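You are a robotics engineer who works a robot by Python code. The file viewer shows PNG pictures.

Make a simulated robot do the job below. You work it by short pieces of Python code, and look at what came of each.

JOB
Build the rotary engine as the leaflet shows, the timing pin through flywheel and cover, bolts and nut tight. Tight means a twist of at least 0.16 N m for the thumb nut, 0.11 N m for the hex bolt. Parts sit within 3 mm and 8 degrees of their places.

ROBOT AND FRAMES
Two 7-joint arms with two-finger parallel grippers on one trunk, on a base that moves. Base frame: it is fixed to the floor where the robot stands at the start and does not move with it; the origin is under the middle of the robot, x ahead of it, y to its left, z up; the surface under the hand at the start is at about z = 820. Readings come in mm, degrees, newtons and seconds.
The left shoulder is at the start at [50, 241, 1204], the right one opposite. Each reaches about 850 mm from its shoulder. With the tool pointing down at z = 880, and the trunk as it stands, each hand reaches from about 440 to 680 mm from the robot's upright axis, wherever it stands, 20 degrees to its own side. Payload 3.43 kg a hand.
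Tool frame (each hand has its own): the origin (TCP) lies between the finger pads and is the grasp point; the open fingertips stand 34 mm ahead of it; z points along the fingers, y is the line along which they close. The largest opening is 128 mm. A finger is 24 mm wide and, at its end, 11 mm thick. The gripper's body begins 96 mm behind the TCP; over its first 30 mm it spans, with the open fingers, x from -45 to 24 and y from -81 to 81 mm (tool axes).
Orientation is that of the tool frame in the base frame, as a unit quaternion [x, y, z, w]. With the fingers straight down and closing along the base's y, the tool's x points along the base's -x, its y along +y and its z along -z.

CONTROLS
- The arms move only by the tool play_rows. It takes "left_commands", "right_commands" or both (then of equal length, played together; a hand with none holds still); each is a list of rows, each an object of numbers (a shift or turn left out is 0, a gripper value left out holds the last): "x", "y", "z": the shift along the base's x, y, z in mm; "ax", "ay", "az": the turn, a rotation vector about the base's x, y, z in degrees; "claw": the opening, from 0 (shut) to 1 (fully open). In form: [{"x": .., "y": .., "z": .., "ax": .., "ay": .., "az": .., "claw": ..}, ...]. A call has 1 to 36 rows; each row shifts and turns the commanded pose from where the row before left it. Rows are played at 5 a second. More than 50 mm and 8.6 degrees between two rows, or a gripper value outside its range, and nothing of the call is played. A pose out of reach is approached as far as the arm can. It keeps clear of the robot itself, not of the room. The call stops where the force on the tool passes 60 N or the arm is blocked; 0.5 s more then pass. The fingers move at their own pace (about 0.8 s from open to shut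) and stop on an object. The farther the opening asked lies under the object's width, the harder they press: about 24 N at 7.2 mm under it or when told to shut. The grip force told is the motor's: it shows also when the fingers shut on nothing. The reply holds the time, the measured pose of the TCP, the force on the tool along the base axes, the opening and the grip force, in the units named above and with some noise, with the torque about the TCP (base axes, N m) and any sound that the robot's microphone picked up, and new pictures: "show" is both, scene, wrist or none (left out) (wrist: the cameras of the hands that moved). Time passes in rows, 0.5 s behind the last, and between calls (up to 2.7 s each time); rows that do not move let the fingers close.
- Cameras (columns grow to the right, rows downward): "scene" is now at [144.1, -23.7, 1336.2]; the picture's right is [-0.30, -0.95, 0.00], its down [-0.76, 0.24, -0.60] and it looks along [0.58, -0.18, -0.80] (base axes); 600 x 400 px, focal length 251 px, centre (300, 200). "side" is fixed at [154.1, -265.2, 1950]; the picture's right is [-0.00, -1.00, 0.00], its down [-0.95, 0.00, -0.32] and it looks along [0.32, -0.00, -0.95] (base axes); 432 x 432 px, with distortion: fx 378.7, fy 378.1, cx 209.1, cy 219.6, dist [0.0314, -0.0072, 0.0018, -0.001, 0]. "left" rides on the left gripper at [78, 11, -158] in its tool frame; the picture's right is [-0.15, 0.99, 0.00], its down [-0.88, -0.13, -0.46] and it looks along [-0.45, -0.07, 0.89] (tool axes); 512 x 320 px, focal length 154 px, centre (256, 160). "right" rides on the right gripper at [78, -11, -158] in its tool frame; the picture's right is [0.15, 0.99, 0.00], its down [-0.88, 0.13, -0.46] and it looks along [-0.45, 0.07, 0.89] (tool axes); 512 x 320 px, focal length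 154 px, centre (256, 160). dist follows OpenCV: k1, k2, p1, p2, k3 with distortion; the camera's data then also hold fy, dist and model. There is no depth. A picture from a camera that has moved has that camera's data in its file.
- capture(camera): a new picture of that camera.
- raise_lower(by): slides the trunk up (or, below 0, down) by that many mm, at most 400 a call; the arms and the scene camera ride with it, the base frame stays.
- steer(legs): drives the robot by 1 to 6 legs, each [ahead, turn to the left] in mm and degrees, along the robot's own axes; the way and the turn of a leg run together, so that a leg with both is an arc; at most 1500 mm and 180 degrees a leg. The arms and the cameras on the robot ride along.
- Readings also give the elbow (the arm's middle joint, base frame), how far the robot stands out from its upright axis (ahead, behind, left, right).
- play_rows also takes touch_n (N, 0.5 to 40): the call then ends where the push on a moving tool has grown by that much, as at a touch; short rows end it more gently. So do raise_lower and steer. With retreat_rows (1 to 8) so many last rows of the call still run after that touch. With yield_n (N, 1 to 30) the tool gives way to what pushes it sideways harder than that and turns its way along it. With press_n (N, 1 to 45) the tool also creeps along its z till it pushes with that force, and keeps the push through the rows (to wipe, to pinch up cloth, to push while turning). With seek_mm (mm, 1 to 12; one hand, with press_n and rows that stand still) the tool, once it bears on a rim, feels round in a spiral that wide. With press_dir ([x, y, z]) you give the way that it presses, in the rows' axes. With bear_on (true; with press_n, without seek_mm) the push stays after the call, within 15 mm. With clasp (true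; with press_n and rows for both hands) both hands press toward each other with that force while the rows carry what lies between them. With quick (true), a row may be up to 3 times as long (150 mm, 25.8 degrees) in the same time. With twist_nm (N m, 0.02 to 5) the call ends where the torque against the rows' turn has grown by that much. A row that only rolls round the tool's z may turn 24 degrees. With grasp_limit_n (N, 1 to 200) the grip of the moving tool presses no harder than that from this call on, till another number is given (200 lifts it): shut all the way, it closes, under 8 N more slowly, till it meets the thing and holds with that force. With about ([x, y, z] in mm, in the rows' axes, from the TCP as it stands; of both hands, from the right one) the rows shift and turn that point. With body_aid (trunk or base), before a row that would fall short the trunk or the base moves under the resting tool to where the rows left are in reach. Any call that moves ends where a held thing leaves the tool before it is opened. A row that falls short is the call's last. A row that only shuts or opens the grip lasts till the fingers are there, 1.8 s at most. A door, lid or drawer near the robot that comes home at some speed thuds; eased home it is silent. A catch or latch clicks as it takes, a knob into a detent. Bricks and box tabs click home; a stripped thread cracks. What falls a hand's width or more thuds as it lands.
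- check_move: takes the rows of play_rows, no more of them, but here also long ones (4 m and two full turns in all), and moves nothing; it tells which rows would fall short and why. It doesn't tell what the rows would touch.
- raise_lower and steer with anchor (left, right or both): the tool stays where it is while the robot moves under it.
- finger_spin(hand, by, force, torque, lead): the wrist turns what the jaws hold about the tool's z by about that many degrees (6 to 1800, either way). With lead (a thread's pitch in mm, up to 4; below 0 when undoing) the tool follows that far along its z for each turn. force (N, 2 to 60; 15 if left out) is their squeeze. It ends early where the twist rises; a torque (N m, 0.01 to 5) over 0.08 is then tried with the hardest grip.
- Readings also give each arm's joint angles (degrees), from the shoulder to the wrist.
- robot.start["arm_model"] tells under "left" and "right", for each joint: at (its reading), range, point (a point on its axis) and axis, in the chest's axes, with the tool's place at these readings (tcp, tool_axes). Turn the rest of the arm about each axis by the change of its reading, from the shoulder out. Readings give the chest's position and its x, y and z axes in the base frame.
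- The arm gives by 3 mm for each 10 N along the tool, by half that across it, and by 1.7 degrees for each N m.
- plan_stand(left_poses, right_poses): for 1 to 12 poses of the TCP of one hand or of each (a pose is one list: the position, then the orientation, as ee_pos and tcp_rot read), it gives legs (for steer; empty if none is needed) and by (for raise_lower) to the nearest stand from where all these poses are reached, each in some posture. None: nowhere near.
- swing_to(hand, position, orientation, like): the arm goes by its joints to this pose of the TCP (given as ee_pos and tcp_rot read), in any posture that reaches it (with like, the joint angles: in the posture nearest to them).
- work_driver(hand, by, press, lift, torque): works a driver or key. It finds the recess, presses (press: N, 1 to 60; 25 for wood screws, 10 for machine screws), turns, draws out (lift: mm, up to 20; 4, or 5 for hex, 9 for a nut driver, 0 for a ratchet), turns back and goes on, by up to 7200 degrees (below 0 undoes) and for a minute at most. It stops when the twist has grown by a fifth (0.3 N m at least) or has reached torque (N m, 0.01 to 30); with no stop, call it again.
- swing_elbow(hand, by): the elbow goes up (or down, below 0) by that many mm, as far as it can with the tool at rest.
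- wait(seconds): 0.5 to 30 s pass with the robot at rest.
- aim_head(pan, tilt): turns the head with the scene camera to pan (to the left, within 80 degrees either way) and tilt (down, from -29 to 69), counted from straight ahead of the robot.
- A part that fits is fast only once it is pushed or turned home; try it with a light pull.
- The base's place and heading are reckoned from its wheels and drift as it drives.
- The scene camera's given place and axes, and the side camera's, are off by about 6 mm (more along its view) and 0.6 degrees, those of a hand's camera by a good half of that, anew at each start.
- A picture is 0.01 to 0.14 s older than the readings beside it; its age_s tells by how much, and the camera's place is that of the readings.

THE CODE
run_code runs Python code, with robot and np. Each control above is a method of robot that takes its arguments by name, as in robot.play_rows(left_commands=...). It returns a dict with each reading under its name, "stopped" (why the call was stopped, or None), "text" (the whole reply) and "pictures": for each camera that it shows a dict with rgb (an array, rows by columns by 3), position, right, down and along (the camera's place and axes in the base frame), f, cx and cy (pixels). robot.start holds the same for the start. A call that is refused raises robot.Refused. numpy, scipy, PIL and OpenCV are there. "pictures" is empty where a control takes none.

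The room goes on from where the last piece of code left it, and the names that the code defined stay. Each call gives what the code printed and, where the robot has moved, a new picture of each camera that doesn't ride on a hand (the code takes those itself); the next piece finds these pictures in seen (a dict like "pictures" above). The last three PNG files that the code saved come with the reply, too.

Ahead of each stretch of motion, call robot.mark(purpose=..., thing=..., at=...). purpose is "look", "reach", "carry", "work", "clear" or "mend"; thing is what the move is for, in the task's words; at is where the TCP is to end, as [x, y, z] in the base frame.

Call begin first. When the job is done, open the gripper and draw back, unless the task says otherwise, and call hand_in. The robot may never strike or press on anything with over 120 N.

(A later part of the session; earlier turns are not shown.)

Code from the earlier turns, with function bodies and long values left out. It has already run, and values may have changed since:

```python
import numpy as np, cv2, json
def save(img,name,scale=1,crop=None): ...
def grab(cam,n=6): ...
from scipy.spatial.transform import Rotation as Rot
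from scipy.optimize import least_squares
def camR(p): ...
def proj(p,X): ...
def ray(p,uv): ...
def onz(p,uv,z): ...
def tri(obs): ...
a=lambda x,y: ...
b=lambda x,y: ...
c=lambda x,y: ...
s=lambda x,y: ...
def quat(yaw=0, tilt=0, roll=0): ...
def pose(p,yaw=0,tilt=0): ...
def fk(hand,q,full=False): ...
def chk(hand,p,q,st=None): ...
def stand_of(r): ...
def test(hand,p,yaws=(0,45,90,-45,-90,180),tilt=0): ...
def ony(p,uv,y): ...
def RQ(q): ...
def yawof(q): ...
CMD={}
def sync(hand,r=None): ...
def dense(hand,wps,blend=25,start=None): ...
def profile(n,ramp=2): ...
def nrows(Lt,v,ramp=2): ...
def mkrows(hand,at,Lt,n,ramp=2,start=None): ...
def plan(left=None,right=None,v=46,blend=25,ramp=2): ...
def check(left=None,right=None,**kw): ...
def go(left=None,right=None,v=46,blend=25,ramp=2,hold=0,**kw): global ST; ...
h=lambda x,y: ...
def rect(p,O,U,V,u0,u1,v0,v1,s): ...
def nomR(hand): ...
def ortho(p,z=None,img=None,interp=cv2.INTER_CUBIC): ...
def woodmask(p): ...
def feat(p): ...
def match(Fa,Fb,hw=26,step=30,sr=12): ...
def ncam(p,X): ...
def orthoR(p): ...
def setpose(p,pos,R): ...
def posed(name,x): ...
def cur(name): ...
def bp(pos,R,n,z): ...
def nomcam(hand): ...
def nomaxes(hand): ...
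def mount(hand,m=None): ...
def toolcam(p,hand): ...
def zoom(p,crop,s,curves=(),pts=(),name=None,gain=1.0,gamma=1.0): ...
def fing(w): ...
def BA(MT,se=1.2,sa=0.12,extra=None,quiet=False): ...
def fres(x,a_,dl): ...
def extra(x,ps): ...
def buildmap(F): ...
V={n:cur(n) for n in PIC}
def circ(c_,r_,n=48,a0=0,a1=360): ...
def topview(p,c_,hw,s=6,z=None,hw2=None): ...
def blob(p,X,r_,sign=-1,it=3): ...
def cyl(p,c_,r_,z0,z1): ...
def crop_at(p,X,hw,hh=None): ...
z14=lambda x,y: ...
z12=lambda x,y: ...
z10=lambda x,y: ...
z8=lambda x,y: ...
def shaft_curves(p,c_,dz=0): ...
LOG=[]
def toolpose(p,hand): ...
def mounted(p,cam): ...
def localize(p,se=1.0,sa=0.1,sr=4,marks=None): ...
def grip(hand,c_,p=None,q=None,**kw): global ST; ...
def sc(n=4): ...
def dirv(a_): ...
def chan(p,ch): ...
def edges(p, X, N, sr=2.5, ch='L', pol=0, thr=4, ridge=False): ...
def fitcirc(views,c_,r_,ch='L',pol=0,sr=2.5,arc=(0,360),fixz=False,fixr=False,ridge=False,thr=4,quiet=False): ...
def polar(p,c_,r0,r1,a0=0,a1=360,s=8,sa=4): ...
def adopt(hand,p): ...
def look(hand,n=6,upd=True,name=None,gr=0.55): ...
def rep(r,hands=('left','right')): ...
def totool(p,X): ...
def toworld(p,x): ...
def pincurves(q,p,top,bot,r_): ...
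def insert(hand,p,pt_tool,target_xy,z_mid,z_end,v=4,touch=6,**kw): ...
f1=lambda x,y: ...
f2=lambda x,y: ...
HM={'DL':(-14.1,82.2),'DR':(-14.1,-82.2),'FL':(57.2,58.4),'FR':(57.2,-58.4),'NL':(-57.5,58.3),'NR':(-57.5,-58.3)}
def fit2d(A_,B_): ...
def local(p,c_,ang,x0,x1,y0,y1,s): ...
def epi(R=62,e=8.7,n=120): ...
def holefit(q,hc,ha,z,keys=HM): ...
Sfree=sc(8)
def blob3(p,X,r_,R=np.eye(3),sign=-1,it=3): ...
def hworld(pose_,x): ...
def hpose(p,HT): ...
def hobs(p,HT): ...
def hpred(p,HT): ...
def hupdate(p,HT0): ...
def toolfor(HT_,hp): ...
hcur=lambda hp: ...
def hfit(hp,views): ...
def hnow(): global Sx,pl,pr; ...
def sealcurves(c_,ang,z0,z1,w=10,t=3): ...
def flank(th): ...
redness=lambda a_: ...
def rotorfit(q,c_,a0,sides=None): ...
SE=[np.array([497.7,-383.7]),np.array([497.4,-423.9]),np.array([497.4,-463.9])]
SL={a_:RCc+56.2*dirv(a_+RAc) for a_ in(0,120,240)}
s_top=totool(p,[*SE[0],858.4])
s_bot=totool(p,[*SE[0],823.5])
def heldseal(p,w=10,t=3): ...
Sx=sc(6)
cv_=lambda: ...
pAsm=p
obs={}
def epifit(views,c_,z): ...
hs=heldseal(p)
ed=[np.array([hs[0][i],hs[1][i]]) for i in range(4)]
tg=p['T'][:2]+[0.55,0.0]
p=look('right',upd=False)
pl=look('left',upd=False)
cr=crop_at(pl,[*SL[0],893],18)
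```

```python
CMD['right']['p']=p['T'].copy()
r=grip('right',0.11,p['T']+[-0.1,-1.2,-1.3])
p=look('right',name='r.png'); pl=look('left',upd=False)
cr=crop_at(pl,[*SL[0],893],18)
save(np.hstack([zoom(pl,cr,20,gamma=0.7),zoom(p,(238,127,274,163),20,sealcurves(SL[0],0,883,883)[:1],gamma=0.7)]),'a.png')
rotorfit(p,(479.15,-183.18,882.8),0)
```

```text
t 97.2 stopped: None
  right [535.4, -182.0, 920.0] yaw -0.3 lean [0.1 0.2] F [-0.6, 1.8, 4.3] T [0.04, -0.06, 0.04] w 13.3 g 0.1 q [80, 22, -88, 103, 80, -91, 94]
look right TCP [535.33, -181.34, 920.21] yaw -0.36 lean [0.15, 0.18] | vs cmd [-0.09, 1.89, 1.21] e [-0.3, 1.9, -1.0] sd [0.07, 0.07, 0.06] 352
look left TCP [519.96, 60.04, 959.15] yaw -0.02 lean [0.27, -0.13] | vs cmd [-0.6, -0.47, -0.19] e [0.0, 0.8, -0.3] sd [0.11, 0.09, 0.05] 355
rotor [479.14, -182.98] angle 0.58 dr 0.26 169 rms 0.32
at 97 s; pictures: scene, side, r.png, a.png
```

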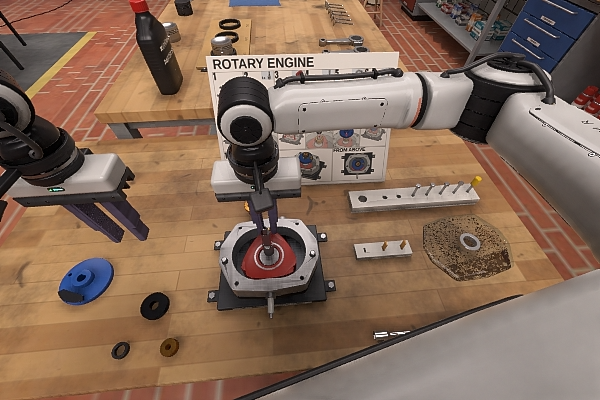

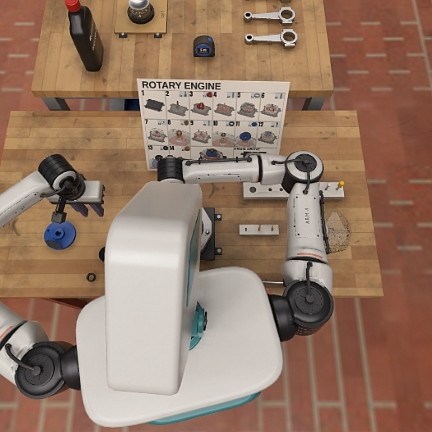

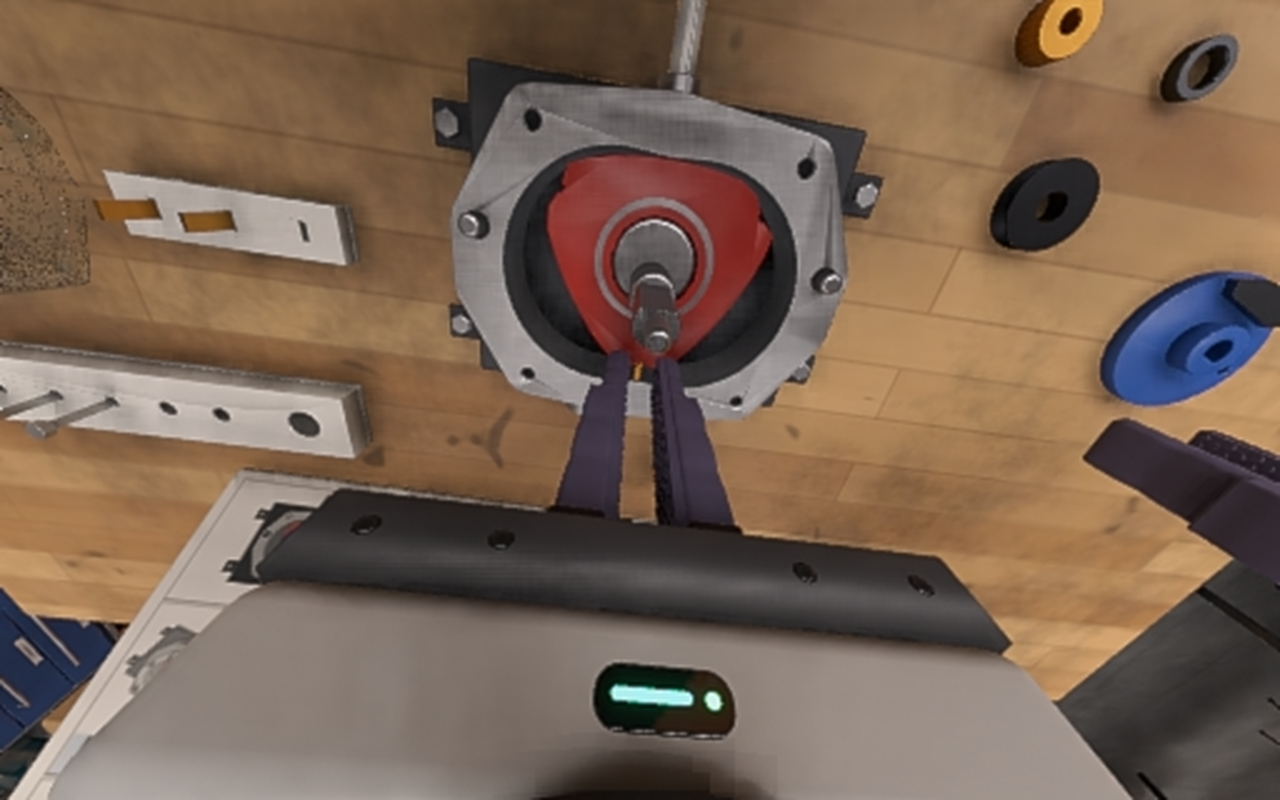

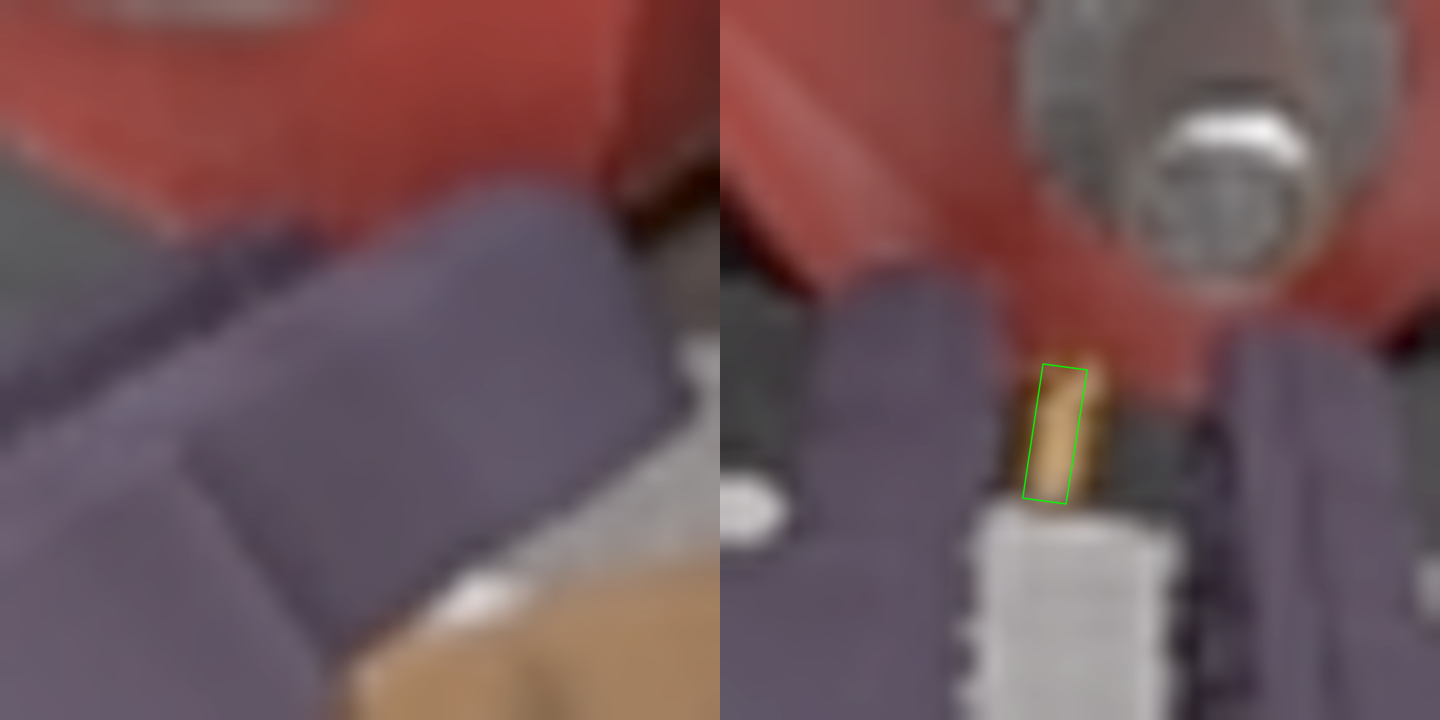

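```python
RCc=np.array([479.15,-183.0]); RAc=0.4
SL={a_:RCc+56.2*dirv(a_+RAc) for a_ in(0,120,240)}
CMD['right']['p']=np.array([535.3,-182.6,919.0]); CMD['right']['R']=Rot.from_quat(quat(-0.3))
def fetch_seal(i,slot,yw,via0,via1,label):
    global s_top,s_bot,p,pl,Sx
    robot.mark(purpose='reach',thing=label,at=[*SE[i],882])
    r=go(right=via0+[([*SE[i],945],quat(0),0.12),([*SE[i],882.5],quat(0),0.12)],v=42,blend=18,ramp=3,hold=1)
    p=look('right'); a1=zoom(p,(241,125,271,165),16,sealcurves(SE[i],0,834,858.4),gamma=0.7)
    assert np.abs(p['T'][:2]-SE[i]).max()<3
    r=grip('right',0,[*SE[i],882.5],quat(0)) if abs(p['T'][1]-SE[i][1])>0.5 else grip('right',0)
    p=look('right'); s_top=totool(p,[*SE[i],858.4]); s_bot=totool(p,[*SE[i],824.0]); print(s_top,s_bot); s_top[1]=s_bot[1]=0
    assert 1<r['right_grip_width']<4.5
    robot.mark(purpose='carry',thing=label,at=[*SL[slot],921])
    tg=SL[slot]-Rot.from_quat(quat(yw)).apply(s_bot)[:2]
    r=go(right=[([*p['T'][:2],905],None),([*p['T'][:2],966],quat(0))]+via1+[([*tg,968],quat(yw)),([*tg,946.5],None)],v=34,blend=16,ramp=3,hold=2)
    p=look('right',name='r.png'); Sx=sc(6); pl=look('left',upd=False)
    hs=heldseal(p); cv_=[np.array([hs[0][k],hs[1][k]]) for k in range(4)]+[hs[1]]+sealcurves(SL[slot],slot,883,883)[:1]
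    save(np.hstack([a1,zoom(p,(241,125,271,165),16,cv_,gamma=0.7),zoom(p,(241,125,271,165),16,gamma=0.7)]),'a.png')
    save(np.vstack([np.hstack([zoom(q,crop_at(q,[*SL[slot],893],15),20,c_,gamma=0.8) for c_ in ((),cv_)]) for q in (pl,Sx)]),'b.png')
    print('bottom',toworld(p,s_bot).round(2).tolist(),'slot',SL[slot].round(2).tolist())
fetch_seal(1,240,60.4,[([535.3,-182.6,950],quat(0),0.12)],[],'second apex seal')
```

```text
t 100.1 stopped: None
  right [497.6, -425.3, 882.5] yaw 0.2 lean [-0.   0.1] F [-1.3, -0.5, 0.0] T [0.04, 0.01, 0.03] w 15.5 g 0.0 q [73, 71, -91, 132, 74, -81, 75]
look right TCP [498.06, -425.86, 882.26] yaw 0.17 lean [-0.13, 0.01] | vs cmd [0.66, -1.96, -0.24] e [0.2, 0.6, -0.6] sd [0.15, 0.11, 0.09] 192
t 101.0 stopped: None
  right [496.9, -425.0, 881.7] yaw -0.3 lean [0.  0.1] F [-0.8, 0.4, 0.3] T [-0.03, -0.02, -0.02] w 2.1 g 23.8 q [73, 70, -91, 132, 74, -81, 76]
look right TCP [497.14, -423.94, 882.05] yaw -0.33 lean [-0.1, 0.03] | vs cmd [-0.26, -0.04, -0.45] e [-0.1, 0.9, 0.7] sd [0.13, 0.11, 0.08] 205
[-0.3  0.  23.6] [-0.4  0.  58. ]
t 104.9 stopped: None
  right [449.5, -232.8, 946.8] yaw 60.3 lean [-0.2  0.6] F [0.3, 0.6, -0.5] T [-0.05, -0.04, 0.01] w 2.1 g 23.9 q [82, 30, -87, 126, 84, -93, 48]
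look right TCP [450.87, -232.01, 946.82] yaw 60.25 lean [-0.16, 0.41] | vs cmd [-0.34, 0.17, 0.32] e [0.1, 0.3, -0.6] sd [0.22, 0.24, 0.15] 161
look left TCP [520.33, 59.96, 959.51] yaw -0.03 lean [0.26, -0.12] | vs cmd [-0.24, -0.55, 0.17] e [0.0, 0.9, -0.4] sd [0.1, 0.09, 0.05] 360
bottom [450.88, -231.28, 888.78] slot [451.39, -231.87]
at 105 s; pictures: scene, side, r.png, a.png, b.png
```

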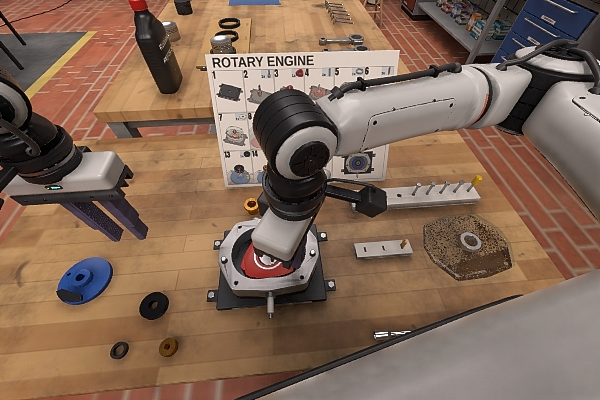

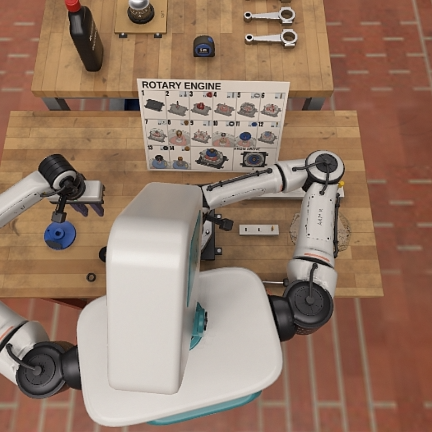

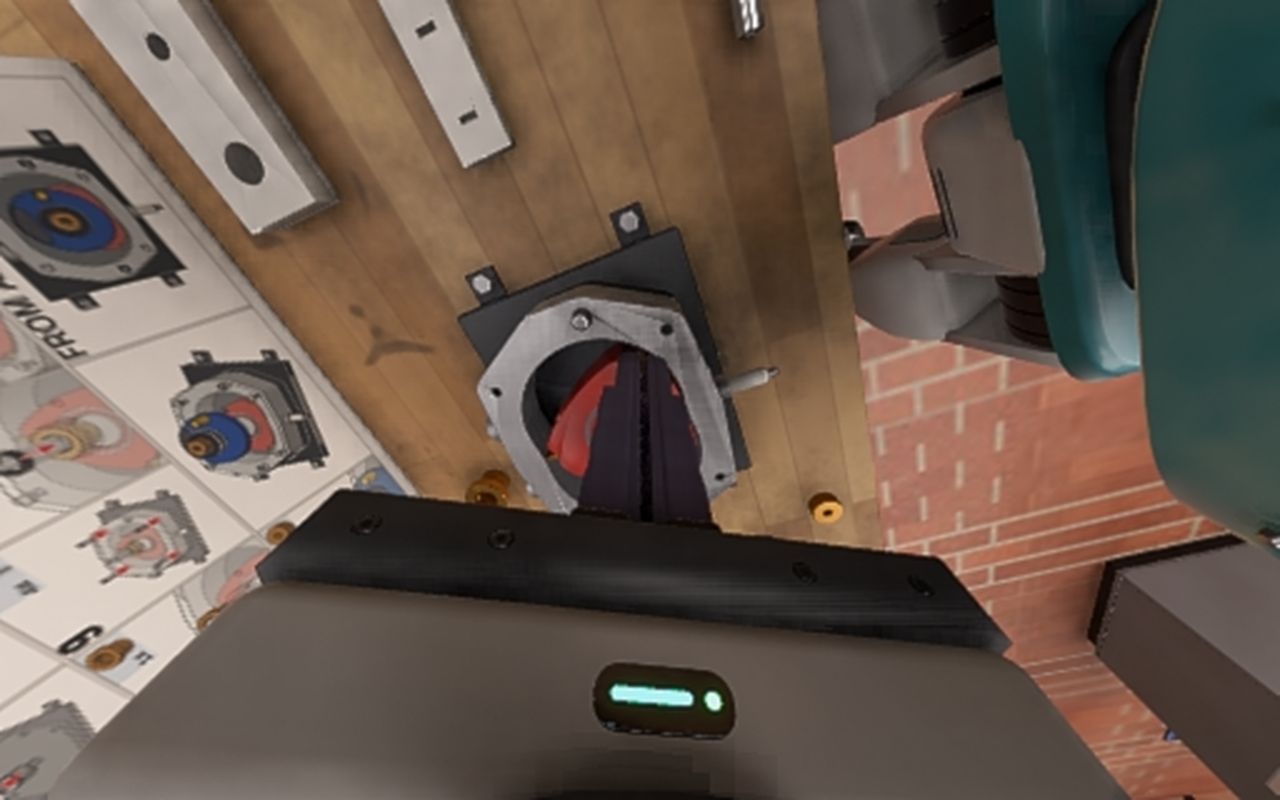

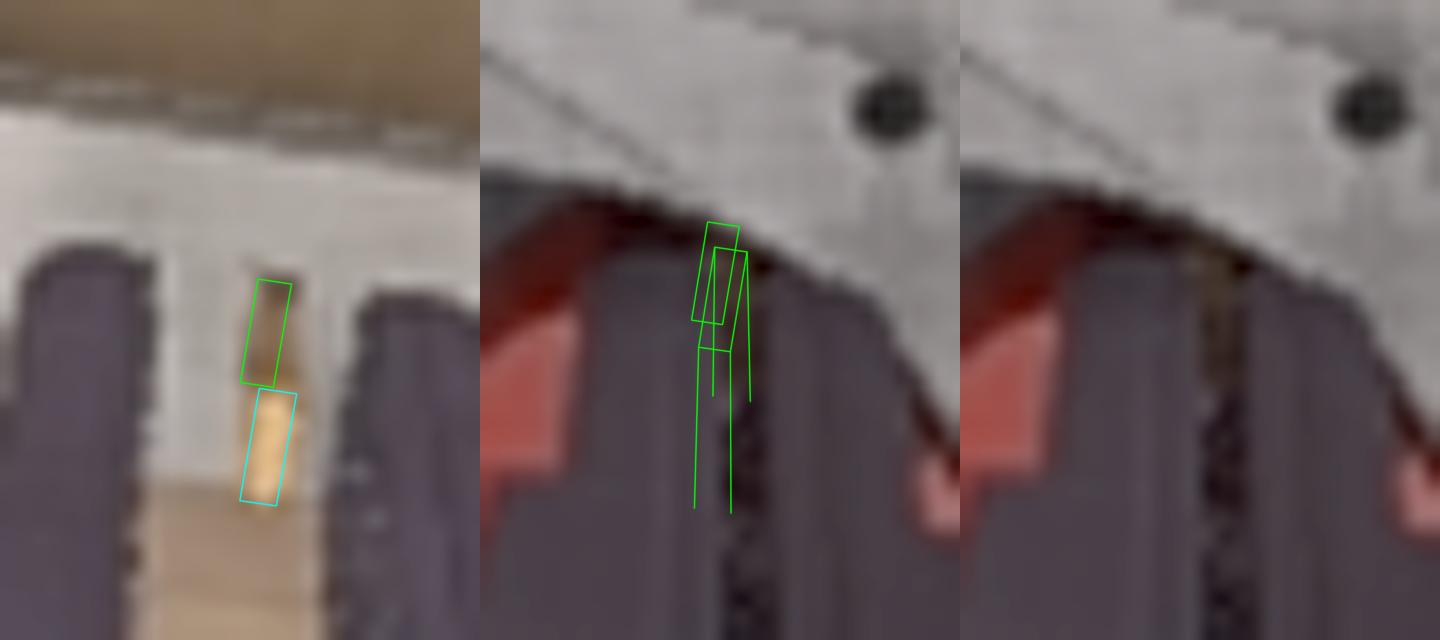

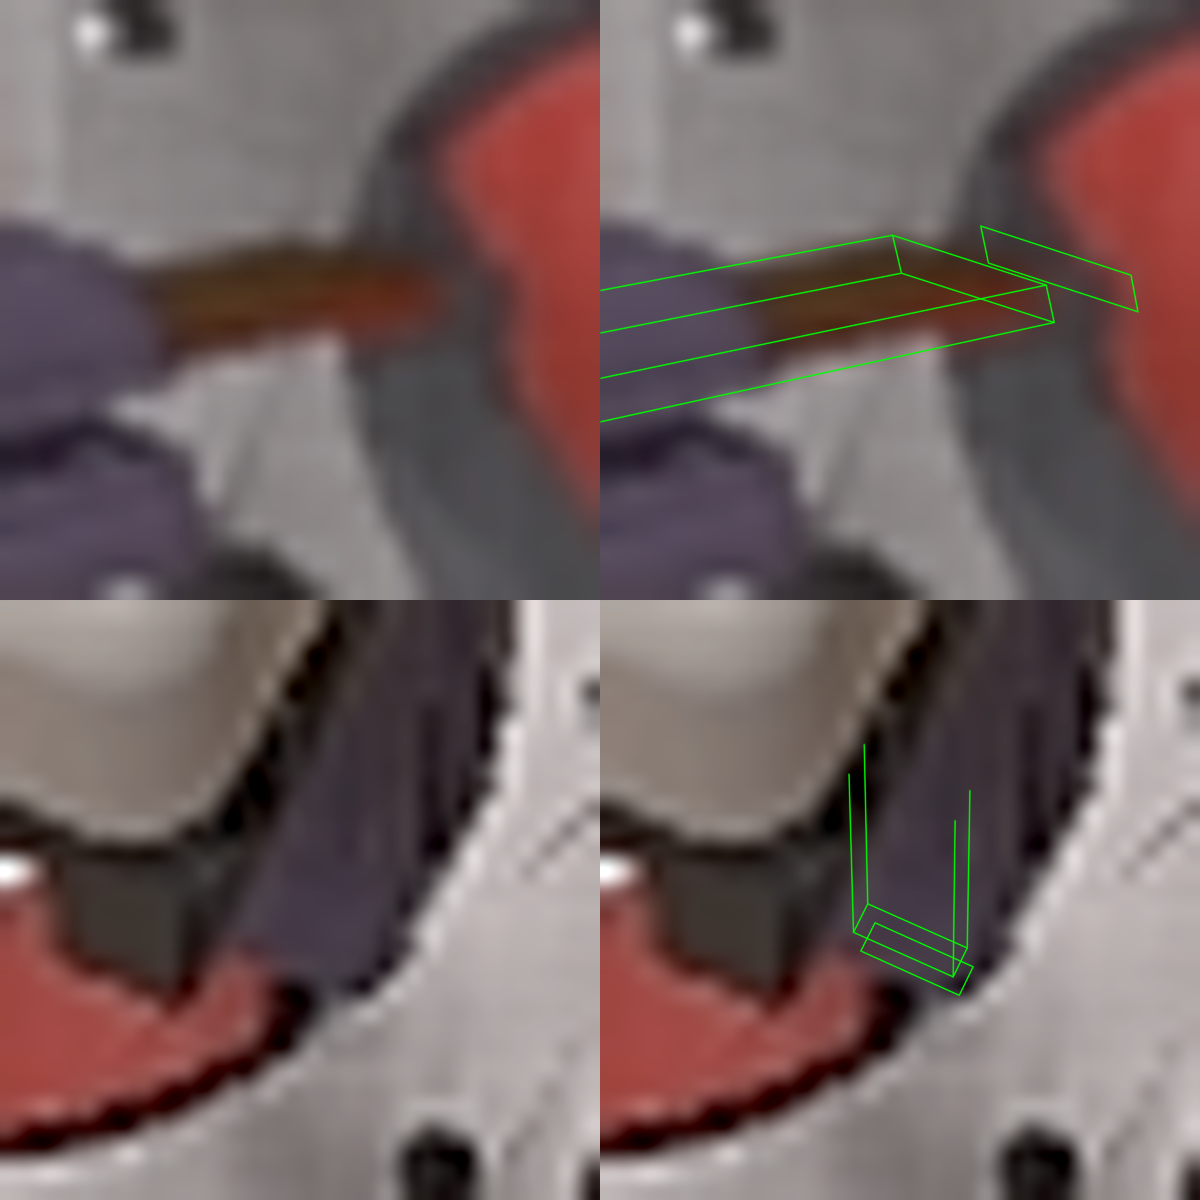

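```python
for k in('FR','NR','NL'):
    X0=np.r_[np.array([487.8,-183.2])+HM[k],883.6]; print(k,(onz(p,blob(p,X0,3.2),883.6)-onz(pAsm,blob(pAsm,X0,3.2),883.6)).round(2).tolist())
rotorfit(pl,(479.15,-183.0,882.8),0.4)
SL={a_:RCc+56.0*dirv(a_+RAc) for a_ in(0,120,240)}
r=insert('right',p,s_bot,SL[240],944.5,921.5,v=3,touch=4)
p=look('right',upd=False); print('bottom',toworld(p,s_bot).round(2).tolist())
```

```text
FR [0.17, 0.23, 0.0]
NR [-0.07, 0.01, 0.0]
NL [-0.07, 0.16, 0.0]
rotor [479.32, -184.31] angle 0.46 dr 0.47 153 rms 0.51
shift [0.61, -0.41]
t 107.2 stopped: None
  right [450.8, -231.1, 922.1] yaw 60.2 lean [-0.1  0.5] F [0.2, -0.3, -0.6] T [0.02, 0.0, -0.05] w 2.1 g 24.1 q [80, 30, -89, 125, 80, -91, 48]
look right TCP [451.55, -232.04, 921.61] yaw 60.22 lean [-0.13, 0.38] | vs cmd [0.08, 0.38, 0.11] e [0.0, 0.1, 0.8] sd [0.2, 0.24, 0.14] 144
bottom [451.6, -231.34, 863.57]
at 107 s; pictures: scene, side
```

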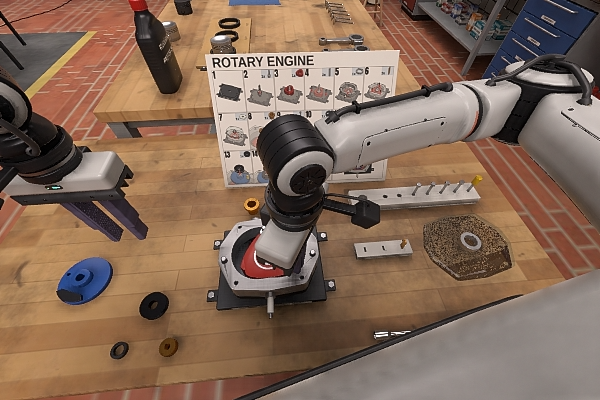

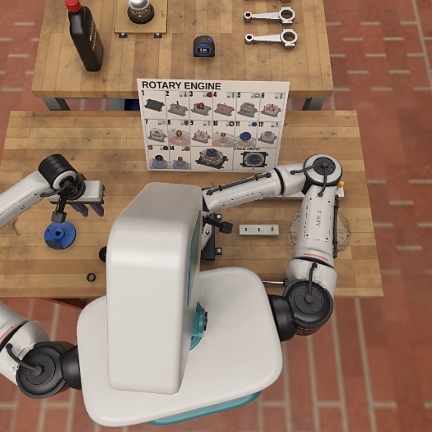

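```python
robot.mark(purpose='clear',thing='second apex seal',at=[*SL[240],950])
r=grip('right',0.12)
p=look('right'); pl=look('left',upd=False)
save(np.hstack([zoom(p,(238,127,274,163),18,sealcurves(SL[240],240,883,883)[:1],gamma=0.7),zoom(pl,crop_at(pl,[*SL[240],885],18),18,gamma=0.7)]),'c.png')
```

```text
t 107.8 stopped: None
  right [450.7, -231.1, 922.1] yaw 60.2 lean [-0.1  0.5] F [-0.4, 0.2, 0.5] T [-0.03, 0.02, -0.01] w 16.0 g 0.1 q [80, 30, -89, 125, 80, -91, 48]
look right TCP [451.53, -232.08, 921.54] yaw 60.22 lean [-0.13, 0.38] | vs cmd [0.06, 0.34, 0.04] e [0.0, 0.1, 0.7] sd [0.21, 0.25, 0.15] 153
look left TCP [520.31, 59.98, 959.49] yaw -0.03 lean [0.26, -0.12] | vs cmd [-0.25, -0.53, 0.14] e [0.0, 0.8, -0.3] sd [0.1, 0.09, 0.05] 365
at 108 s; pictures: scene, side, c.png
```

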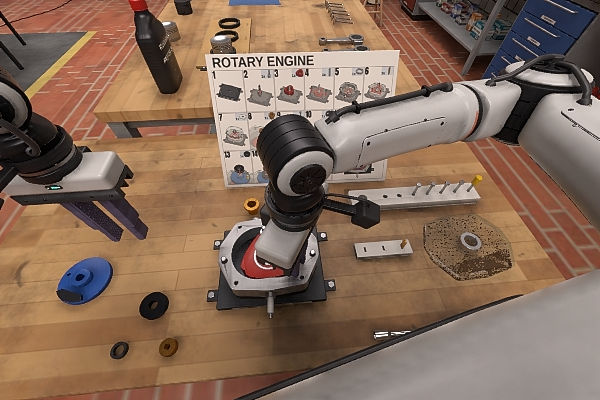

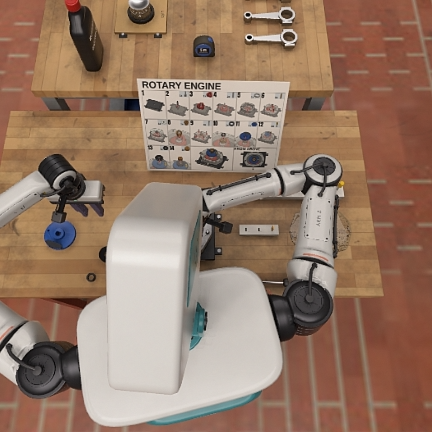

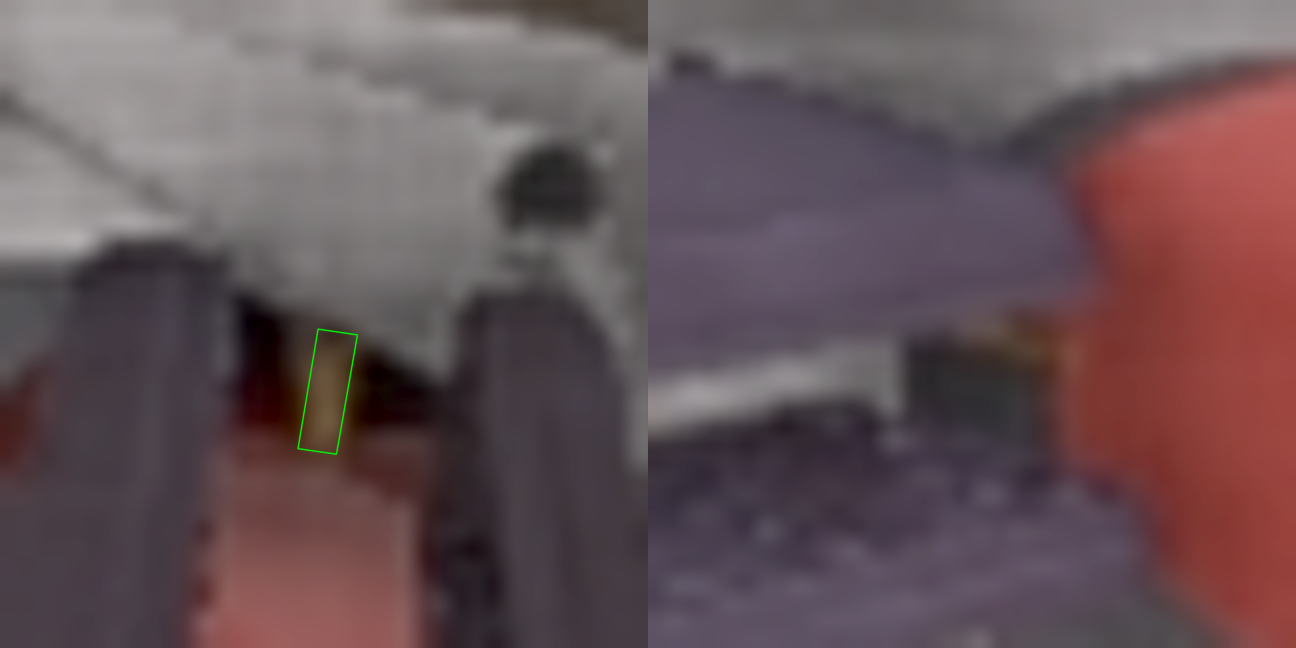

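```python
st0=dict(p=np.array([*SE[2],882.]),R=Rot.from_quat(quat(0)),c=0)
fetch_seal(2,120,120.4,[([451.5,-232,952],quat(60),0.12)],[([440,-290,968],quat(75)),([425,-185,968],quat(108))],'third apex seal')
```

```text
t 111.1 stopped: None
  right [496.5, -465.1, 883.6] yaw -0.1 lean [-0.  -0.2] F [-0.4, 0.6, 0.2] T [0.01, 0.0, 0.01] w 16.0 g 0.0 q [68, 78, -87, 132, 74, -80, 68]
look right TCP [497.48, -464.08, 882.78] yaw -0.01 lean [-0.12, -0.37] | vs cmd [0.08, -0.18, 0.28] e [0.6, 0.1, 0.0] sd [0.15, 0.12, 0.08] 193
t 111.9 stopped: None
  right [496.4, -464.8, 883.7] yaw -0.1 lean [-0.  -0.2] F [0.7, 0.6, -1.0] T [0.02, 0.01, -0.03] w 2.2 g 24.2 q [68, 78, -87, 132, 74, -80, 68]
look right TCP [497.31, -463.92, 882.93] yaw 0.01 lean [-0.08, -0.3] | vs cmd [-0.16, 0.17, 0.15] e [0.4, -0.1, -0.0] sd [0.14, 0.11, 0.08] 202
[-0.1  0.1 24.5] [-0.2  0.3 58.9]
t 117.9 stopped: None
  right [450.5, -133.8, 947.6] yaw 120.8 lean [-0.4  0.1] F [-0.6, 0.1, -0.4] T [-0.01, 0.02, -0.04] w 2.2 g 23.8 q [84, 11, -88, 108, 85, -92, -11]
look right TCP [451.67, -134.55, 946.62] yaw 120.80 lean [-0.2, 0.07] | vs cmd [0.77, 0.29, 0.12] e [0.3, -1.1, -1.0] sd [0.13, 0.09, 0.09] 277
look left TCP [520.31, 59.96, 959.5] yaw -0.02 lean [0.26, -0.12] | vs cmd [-0.25, -0.55, 0.15] e [0.0, 0.8, -0.3] sd [0.11, 0.09, 0.06] 362
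bottom [451.38, -134.34, 887.69] slot [450.81, -134.7]
at 118 s; pictures: scene, side, r.png, a.png, b.png
```

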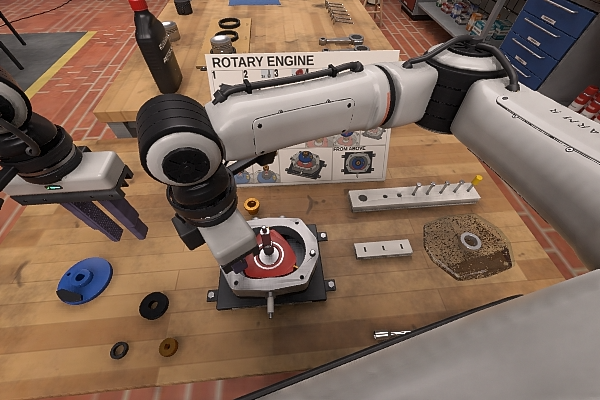

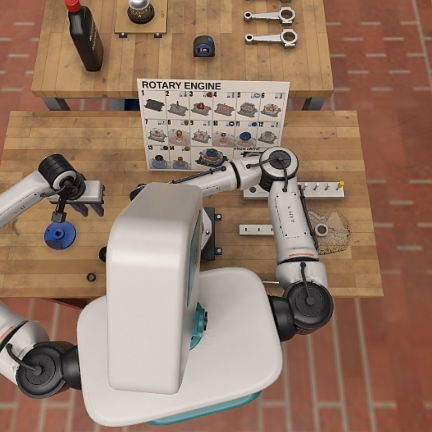

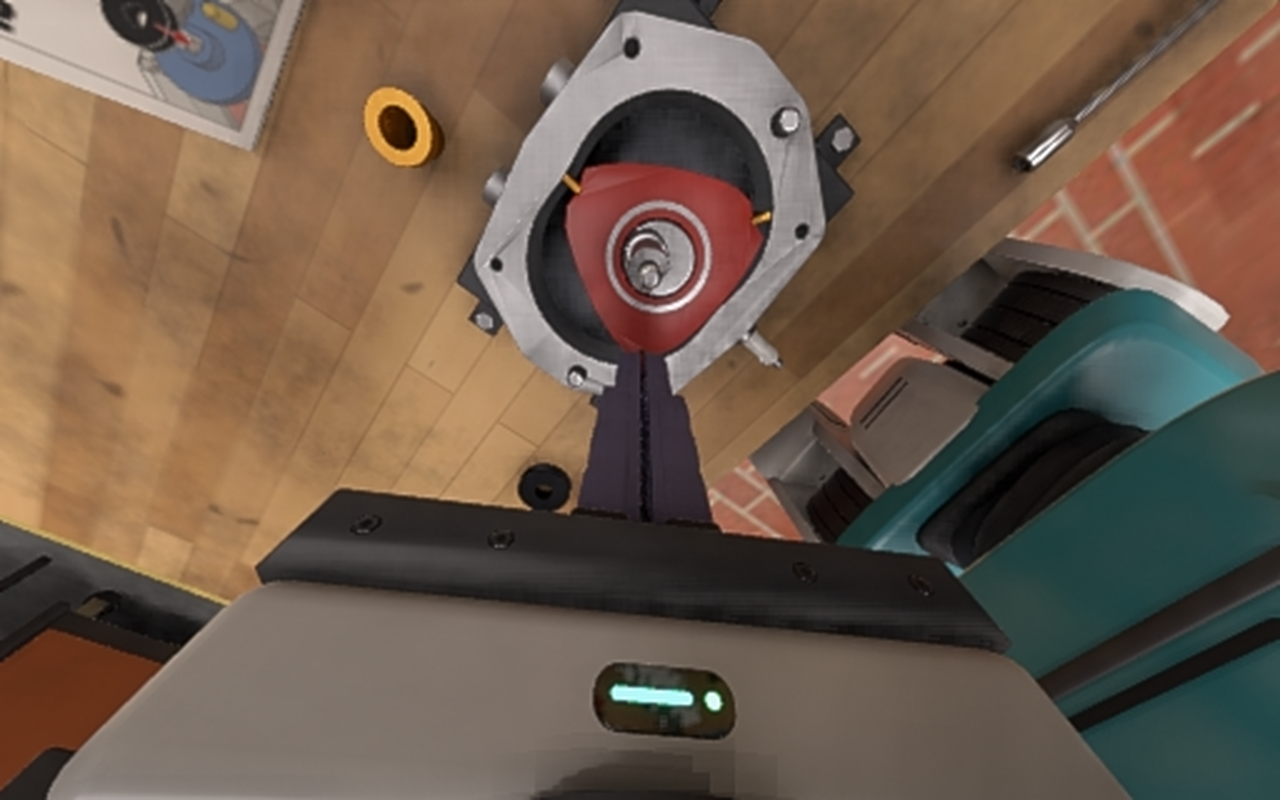

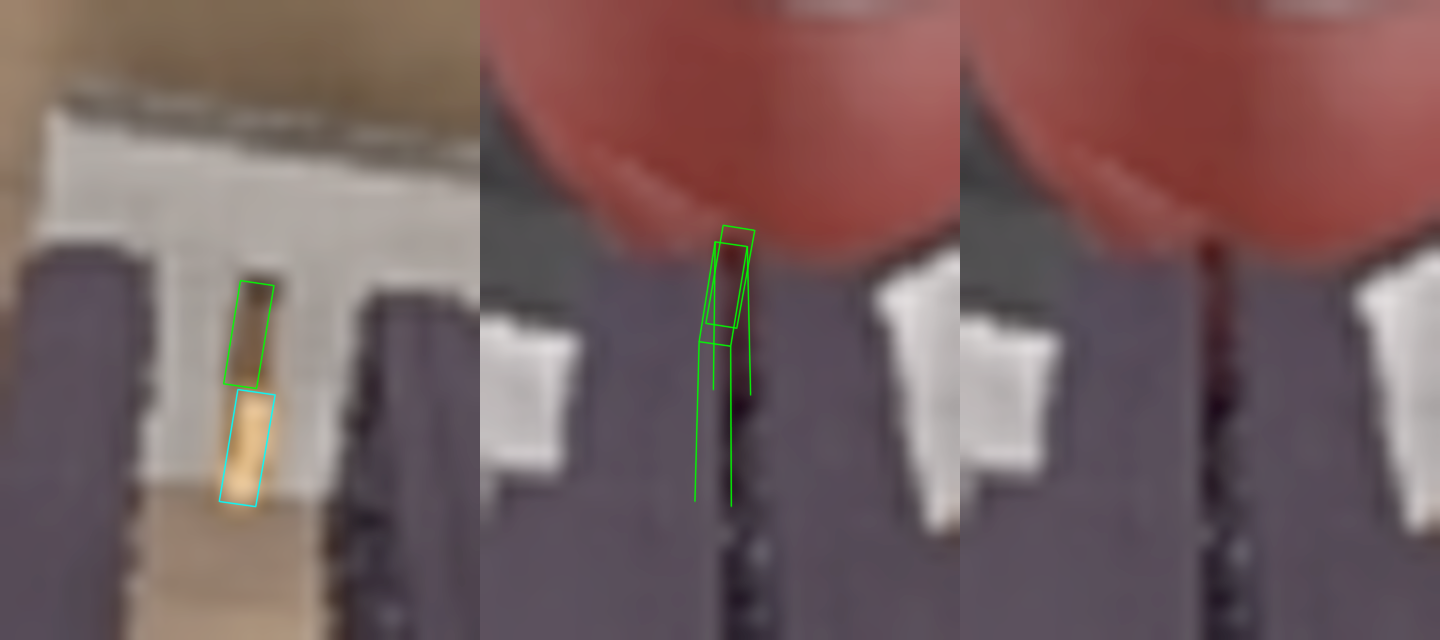

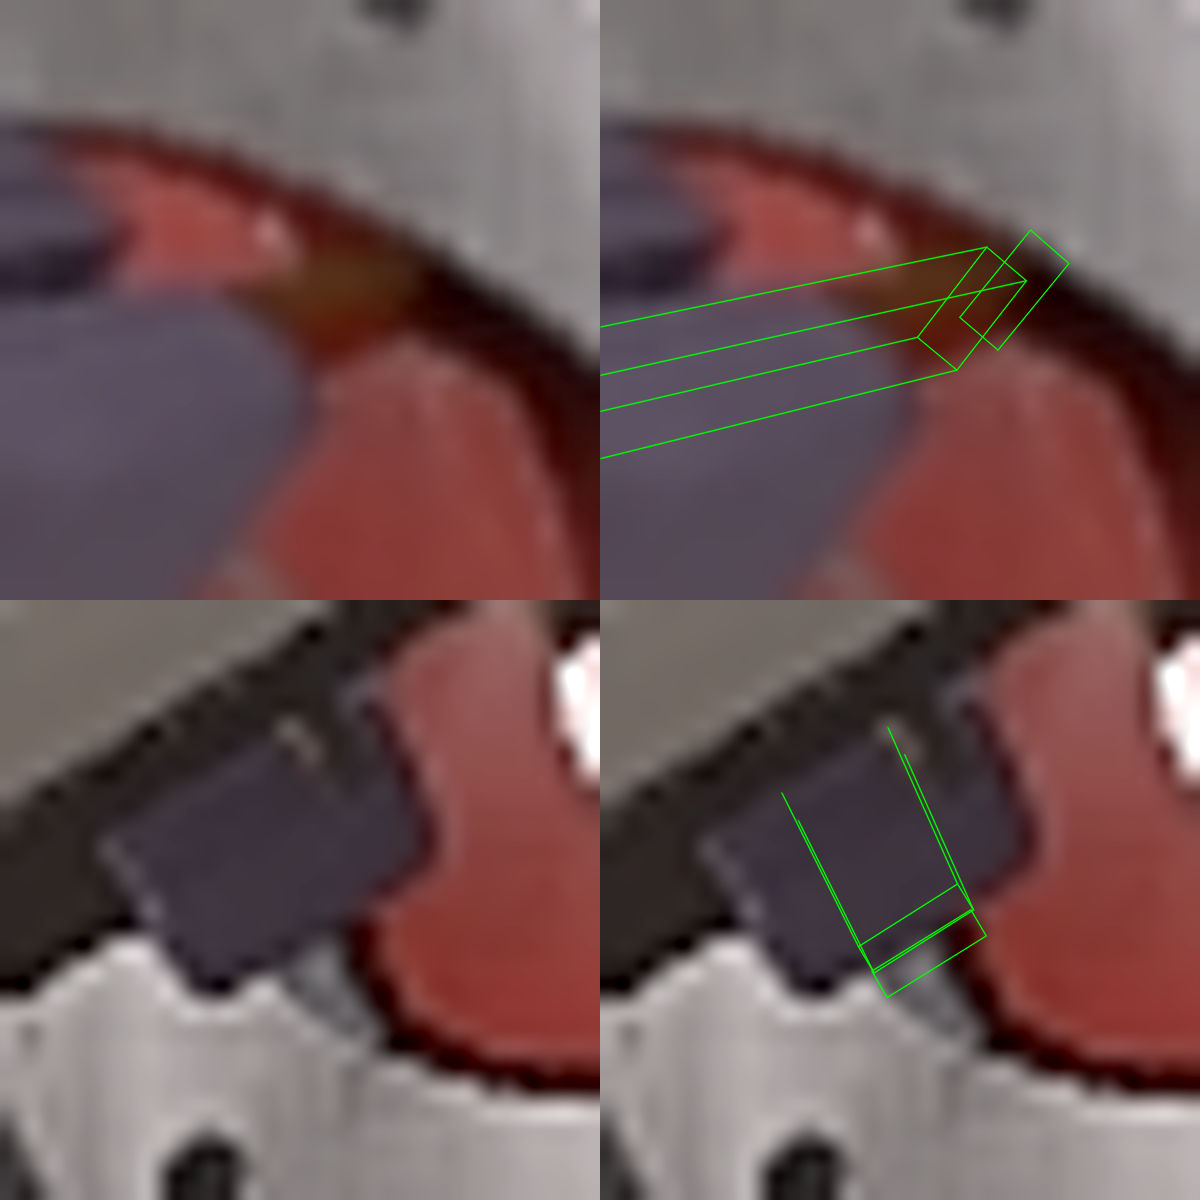

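```python
v=rotorfit(p,(479.15,-183.0,882.8),0.4)
c2=np.array([479.15,-183.0])+v[:2]*0.7; a2_=0.4+(v[2]-0.17)*0.7
SL[120]=c2+56.0*dirv(120+a2_); print(SL[120])
r=insert('right',p,s_bot,SL[120],944.5,921.5,v=3,touch=4)
p=look('right',upd=False); print('bottom',toworld(p,s_bot).round(2).tolist())
if not r['stopped']:
    robot.mark(purpose='clear',thing='third apex seal',at=[*SL[120],950])
    r=grip('right',0.12)
    p=look('right',name='r.png'); pl=look('left',upd=False)
    save(np.hstack([zoom(p,(238,127,274,163),18,sealcurves(SL[120],120,883,883)[:1],gamma=0.7),zoom(pl,crop_at(pl,[*SL[120],885],18),18,gamma=0.7)]),'c.png')
```

```text
rotor [478.88, -182.98] angle 0.48 dr 0.12 171 rms 0.47
[ 450.7 -134.7]
shift [-0.7, -0.32]
t 120.2 stopped: None
  right [449.2, -134.7, 921.1] yaw 120.8 lean [-0.4  0.1] F [0.0, -0.8, -1.1] T [0.0, 0.0, 0.01] w 2.2 g 24.2 q [82, 11, -90, 108, 82, -90, -11]
look right TCP [450.63, -134.68, 921.58] yaw 120.88 lean [-0.2, 0.05] | vs cmd [-0.34, 0.19, 0.08] e [1.3, -0.0, 0.7] sd [0.14, 0.09, 0.09] 233
bottom [450.33, -134.49, 862.65]
t 121.0 stopped: None
  right [449.2, -134.7, 921.1] yaw 120.8 lean [-0.4  0.1] F [1.1, 0.1, 0.7] T [-0.02, -0.01, 0.0] w 15.1 g 0.1 q [82, 11, -90, 108, 82, -90, -11]
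look right TCP [450.7, -134.75, 921.49] yaw 120.86 lean [-0.22, 0.05] | vs cmd [-0.27, 0.12, -0.01] e [1.3, -0.1, 0.7] sd [0.14, 0.09, 0.08] 232
look left TCP [520.32, 59.99, 959.5] yaw -0.02 lean [0.25, -0.12] | vs cmd [-0.24, -0.52, 0.16] e [0.0, 0.9, -0.3] sd [0.11, 0.1, 0.06] 348
at 121 s; pictures: scene, side, r.png, c.png
```

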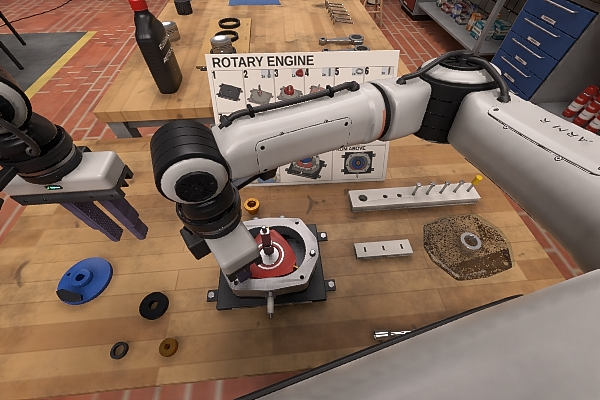

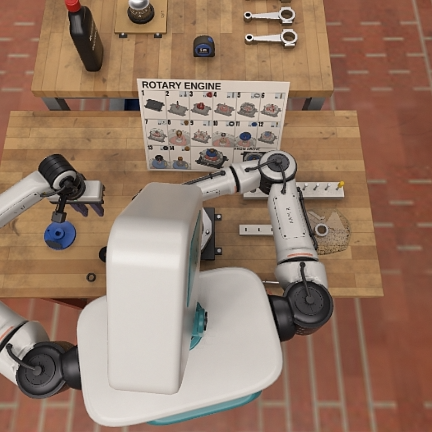

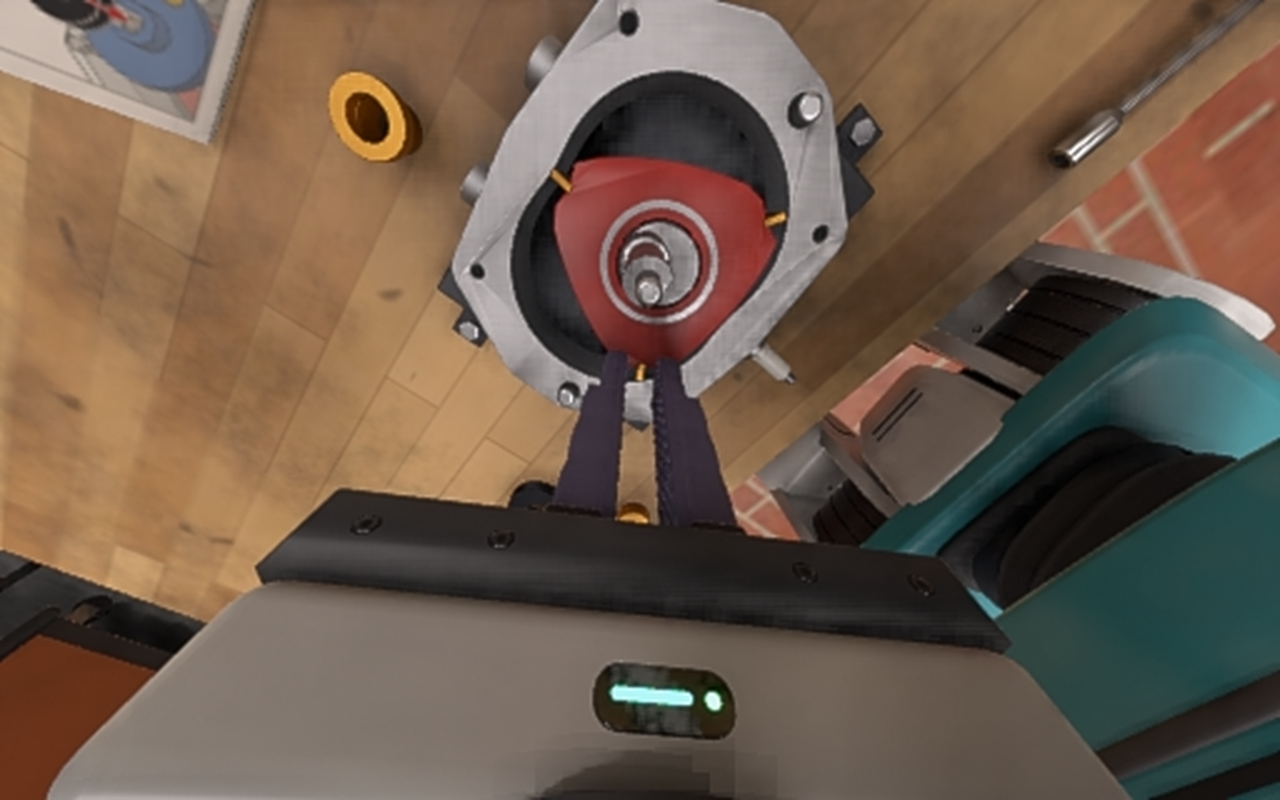

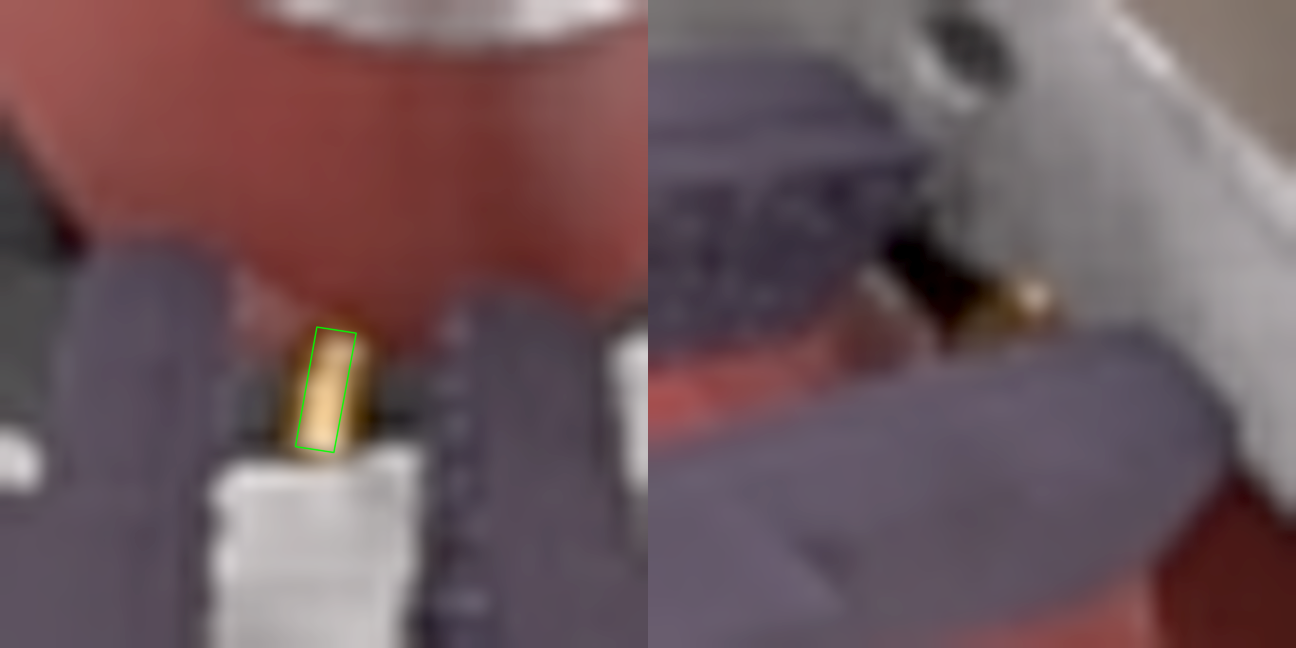

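```python
pS3=p
def seen_in(q,X,m=10):
    u=proj(q,X)[0]; d=(np.asarray(X)-q['position'])@np.asarray(q['along']); Hh,Ww=q['rgb'].shape[:2]
    return d>30 and m<u[0]<Ww-m and m<u[1]<Hh-m
cands=[(i,L_['p']) for i,L_ in enumerate(LOG) if L_['hand']=='right' and seen_in(L_['p'],[495,-615,835],15)]
print([(i,np.round(q['position']).tolist()) for i,q in cands])
uniq=[]
for i,q in cands:
    if all(np.linalg.norm(q['position']-u['position'])>15 for _,u in uniq): uniq.append((i,q))
print([i for i,_ in uniq])
views=[q for _,q in uniq]+[V['R1'],Sfree]
ims=[topview(q,(495,-615,827),95,2.2,hw2=110) for q in views]
while len(ims)%3: ims.append(ims[0]*0)
save(np.vstack([np.hstack(ims[i:i+3]) for i in range(0,len(ims),3)]),'a.png')
```

```text
[(6, [736.0, -712.0, 1056.0]), (11, [641.0, -548.0, 1050.0]), (12, [639.0, -546.0, 1052.0]), (16, [639.0, -580.0, 1052.0]), (17, [640.0, -580.0, 1051.0]), (21, [416.0, -397.0, 1080.0]), (25, [416.0, -397.0, 1080.0]), (27, [416.0, -397.0, 1080.0]), (29, [416.0, -397.0, 1080.0]), (31, [416.0, -397.0, 1080.0]), (33, [415.0, -397.0, 1080.0]), (35, [416.0, -396.0, 1037.0]), (36, [416.0, -396.0, 1037.0]), (43, [417.0, -438.0, 1038.0]), (44, [416.0, -436.0, 1038.0]), (50, [416.0, -475.0, 1038.0]), (51, [416.0, -475.0, 1039.0])]
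[6, 11, 16, 21, 35, 43, 50]
at 121 s; pictures: a.png
```

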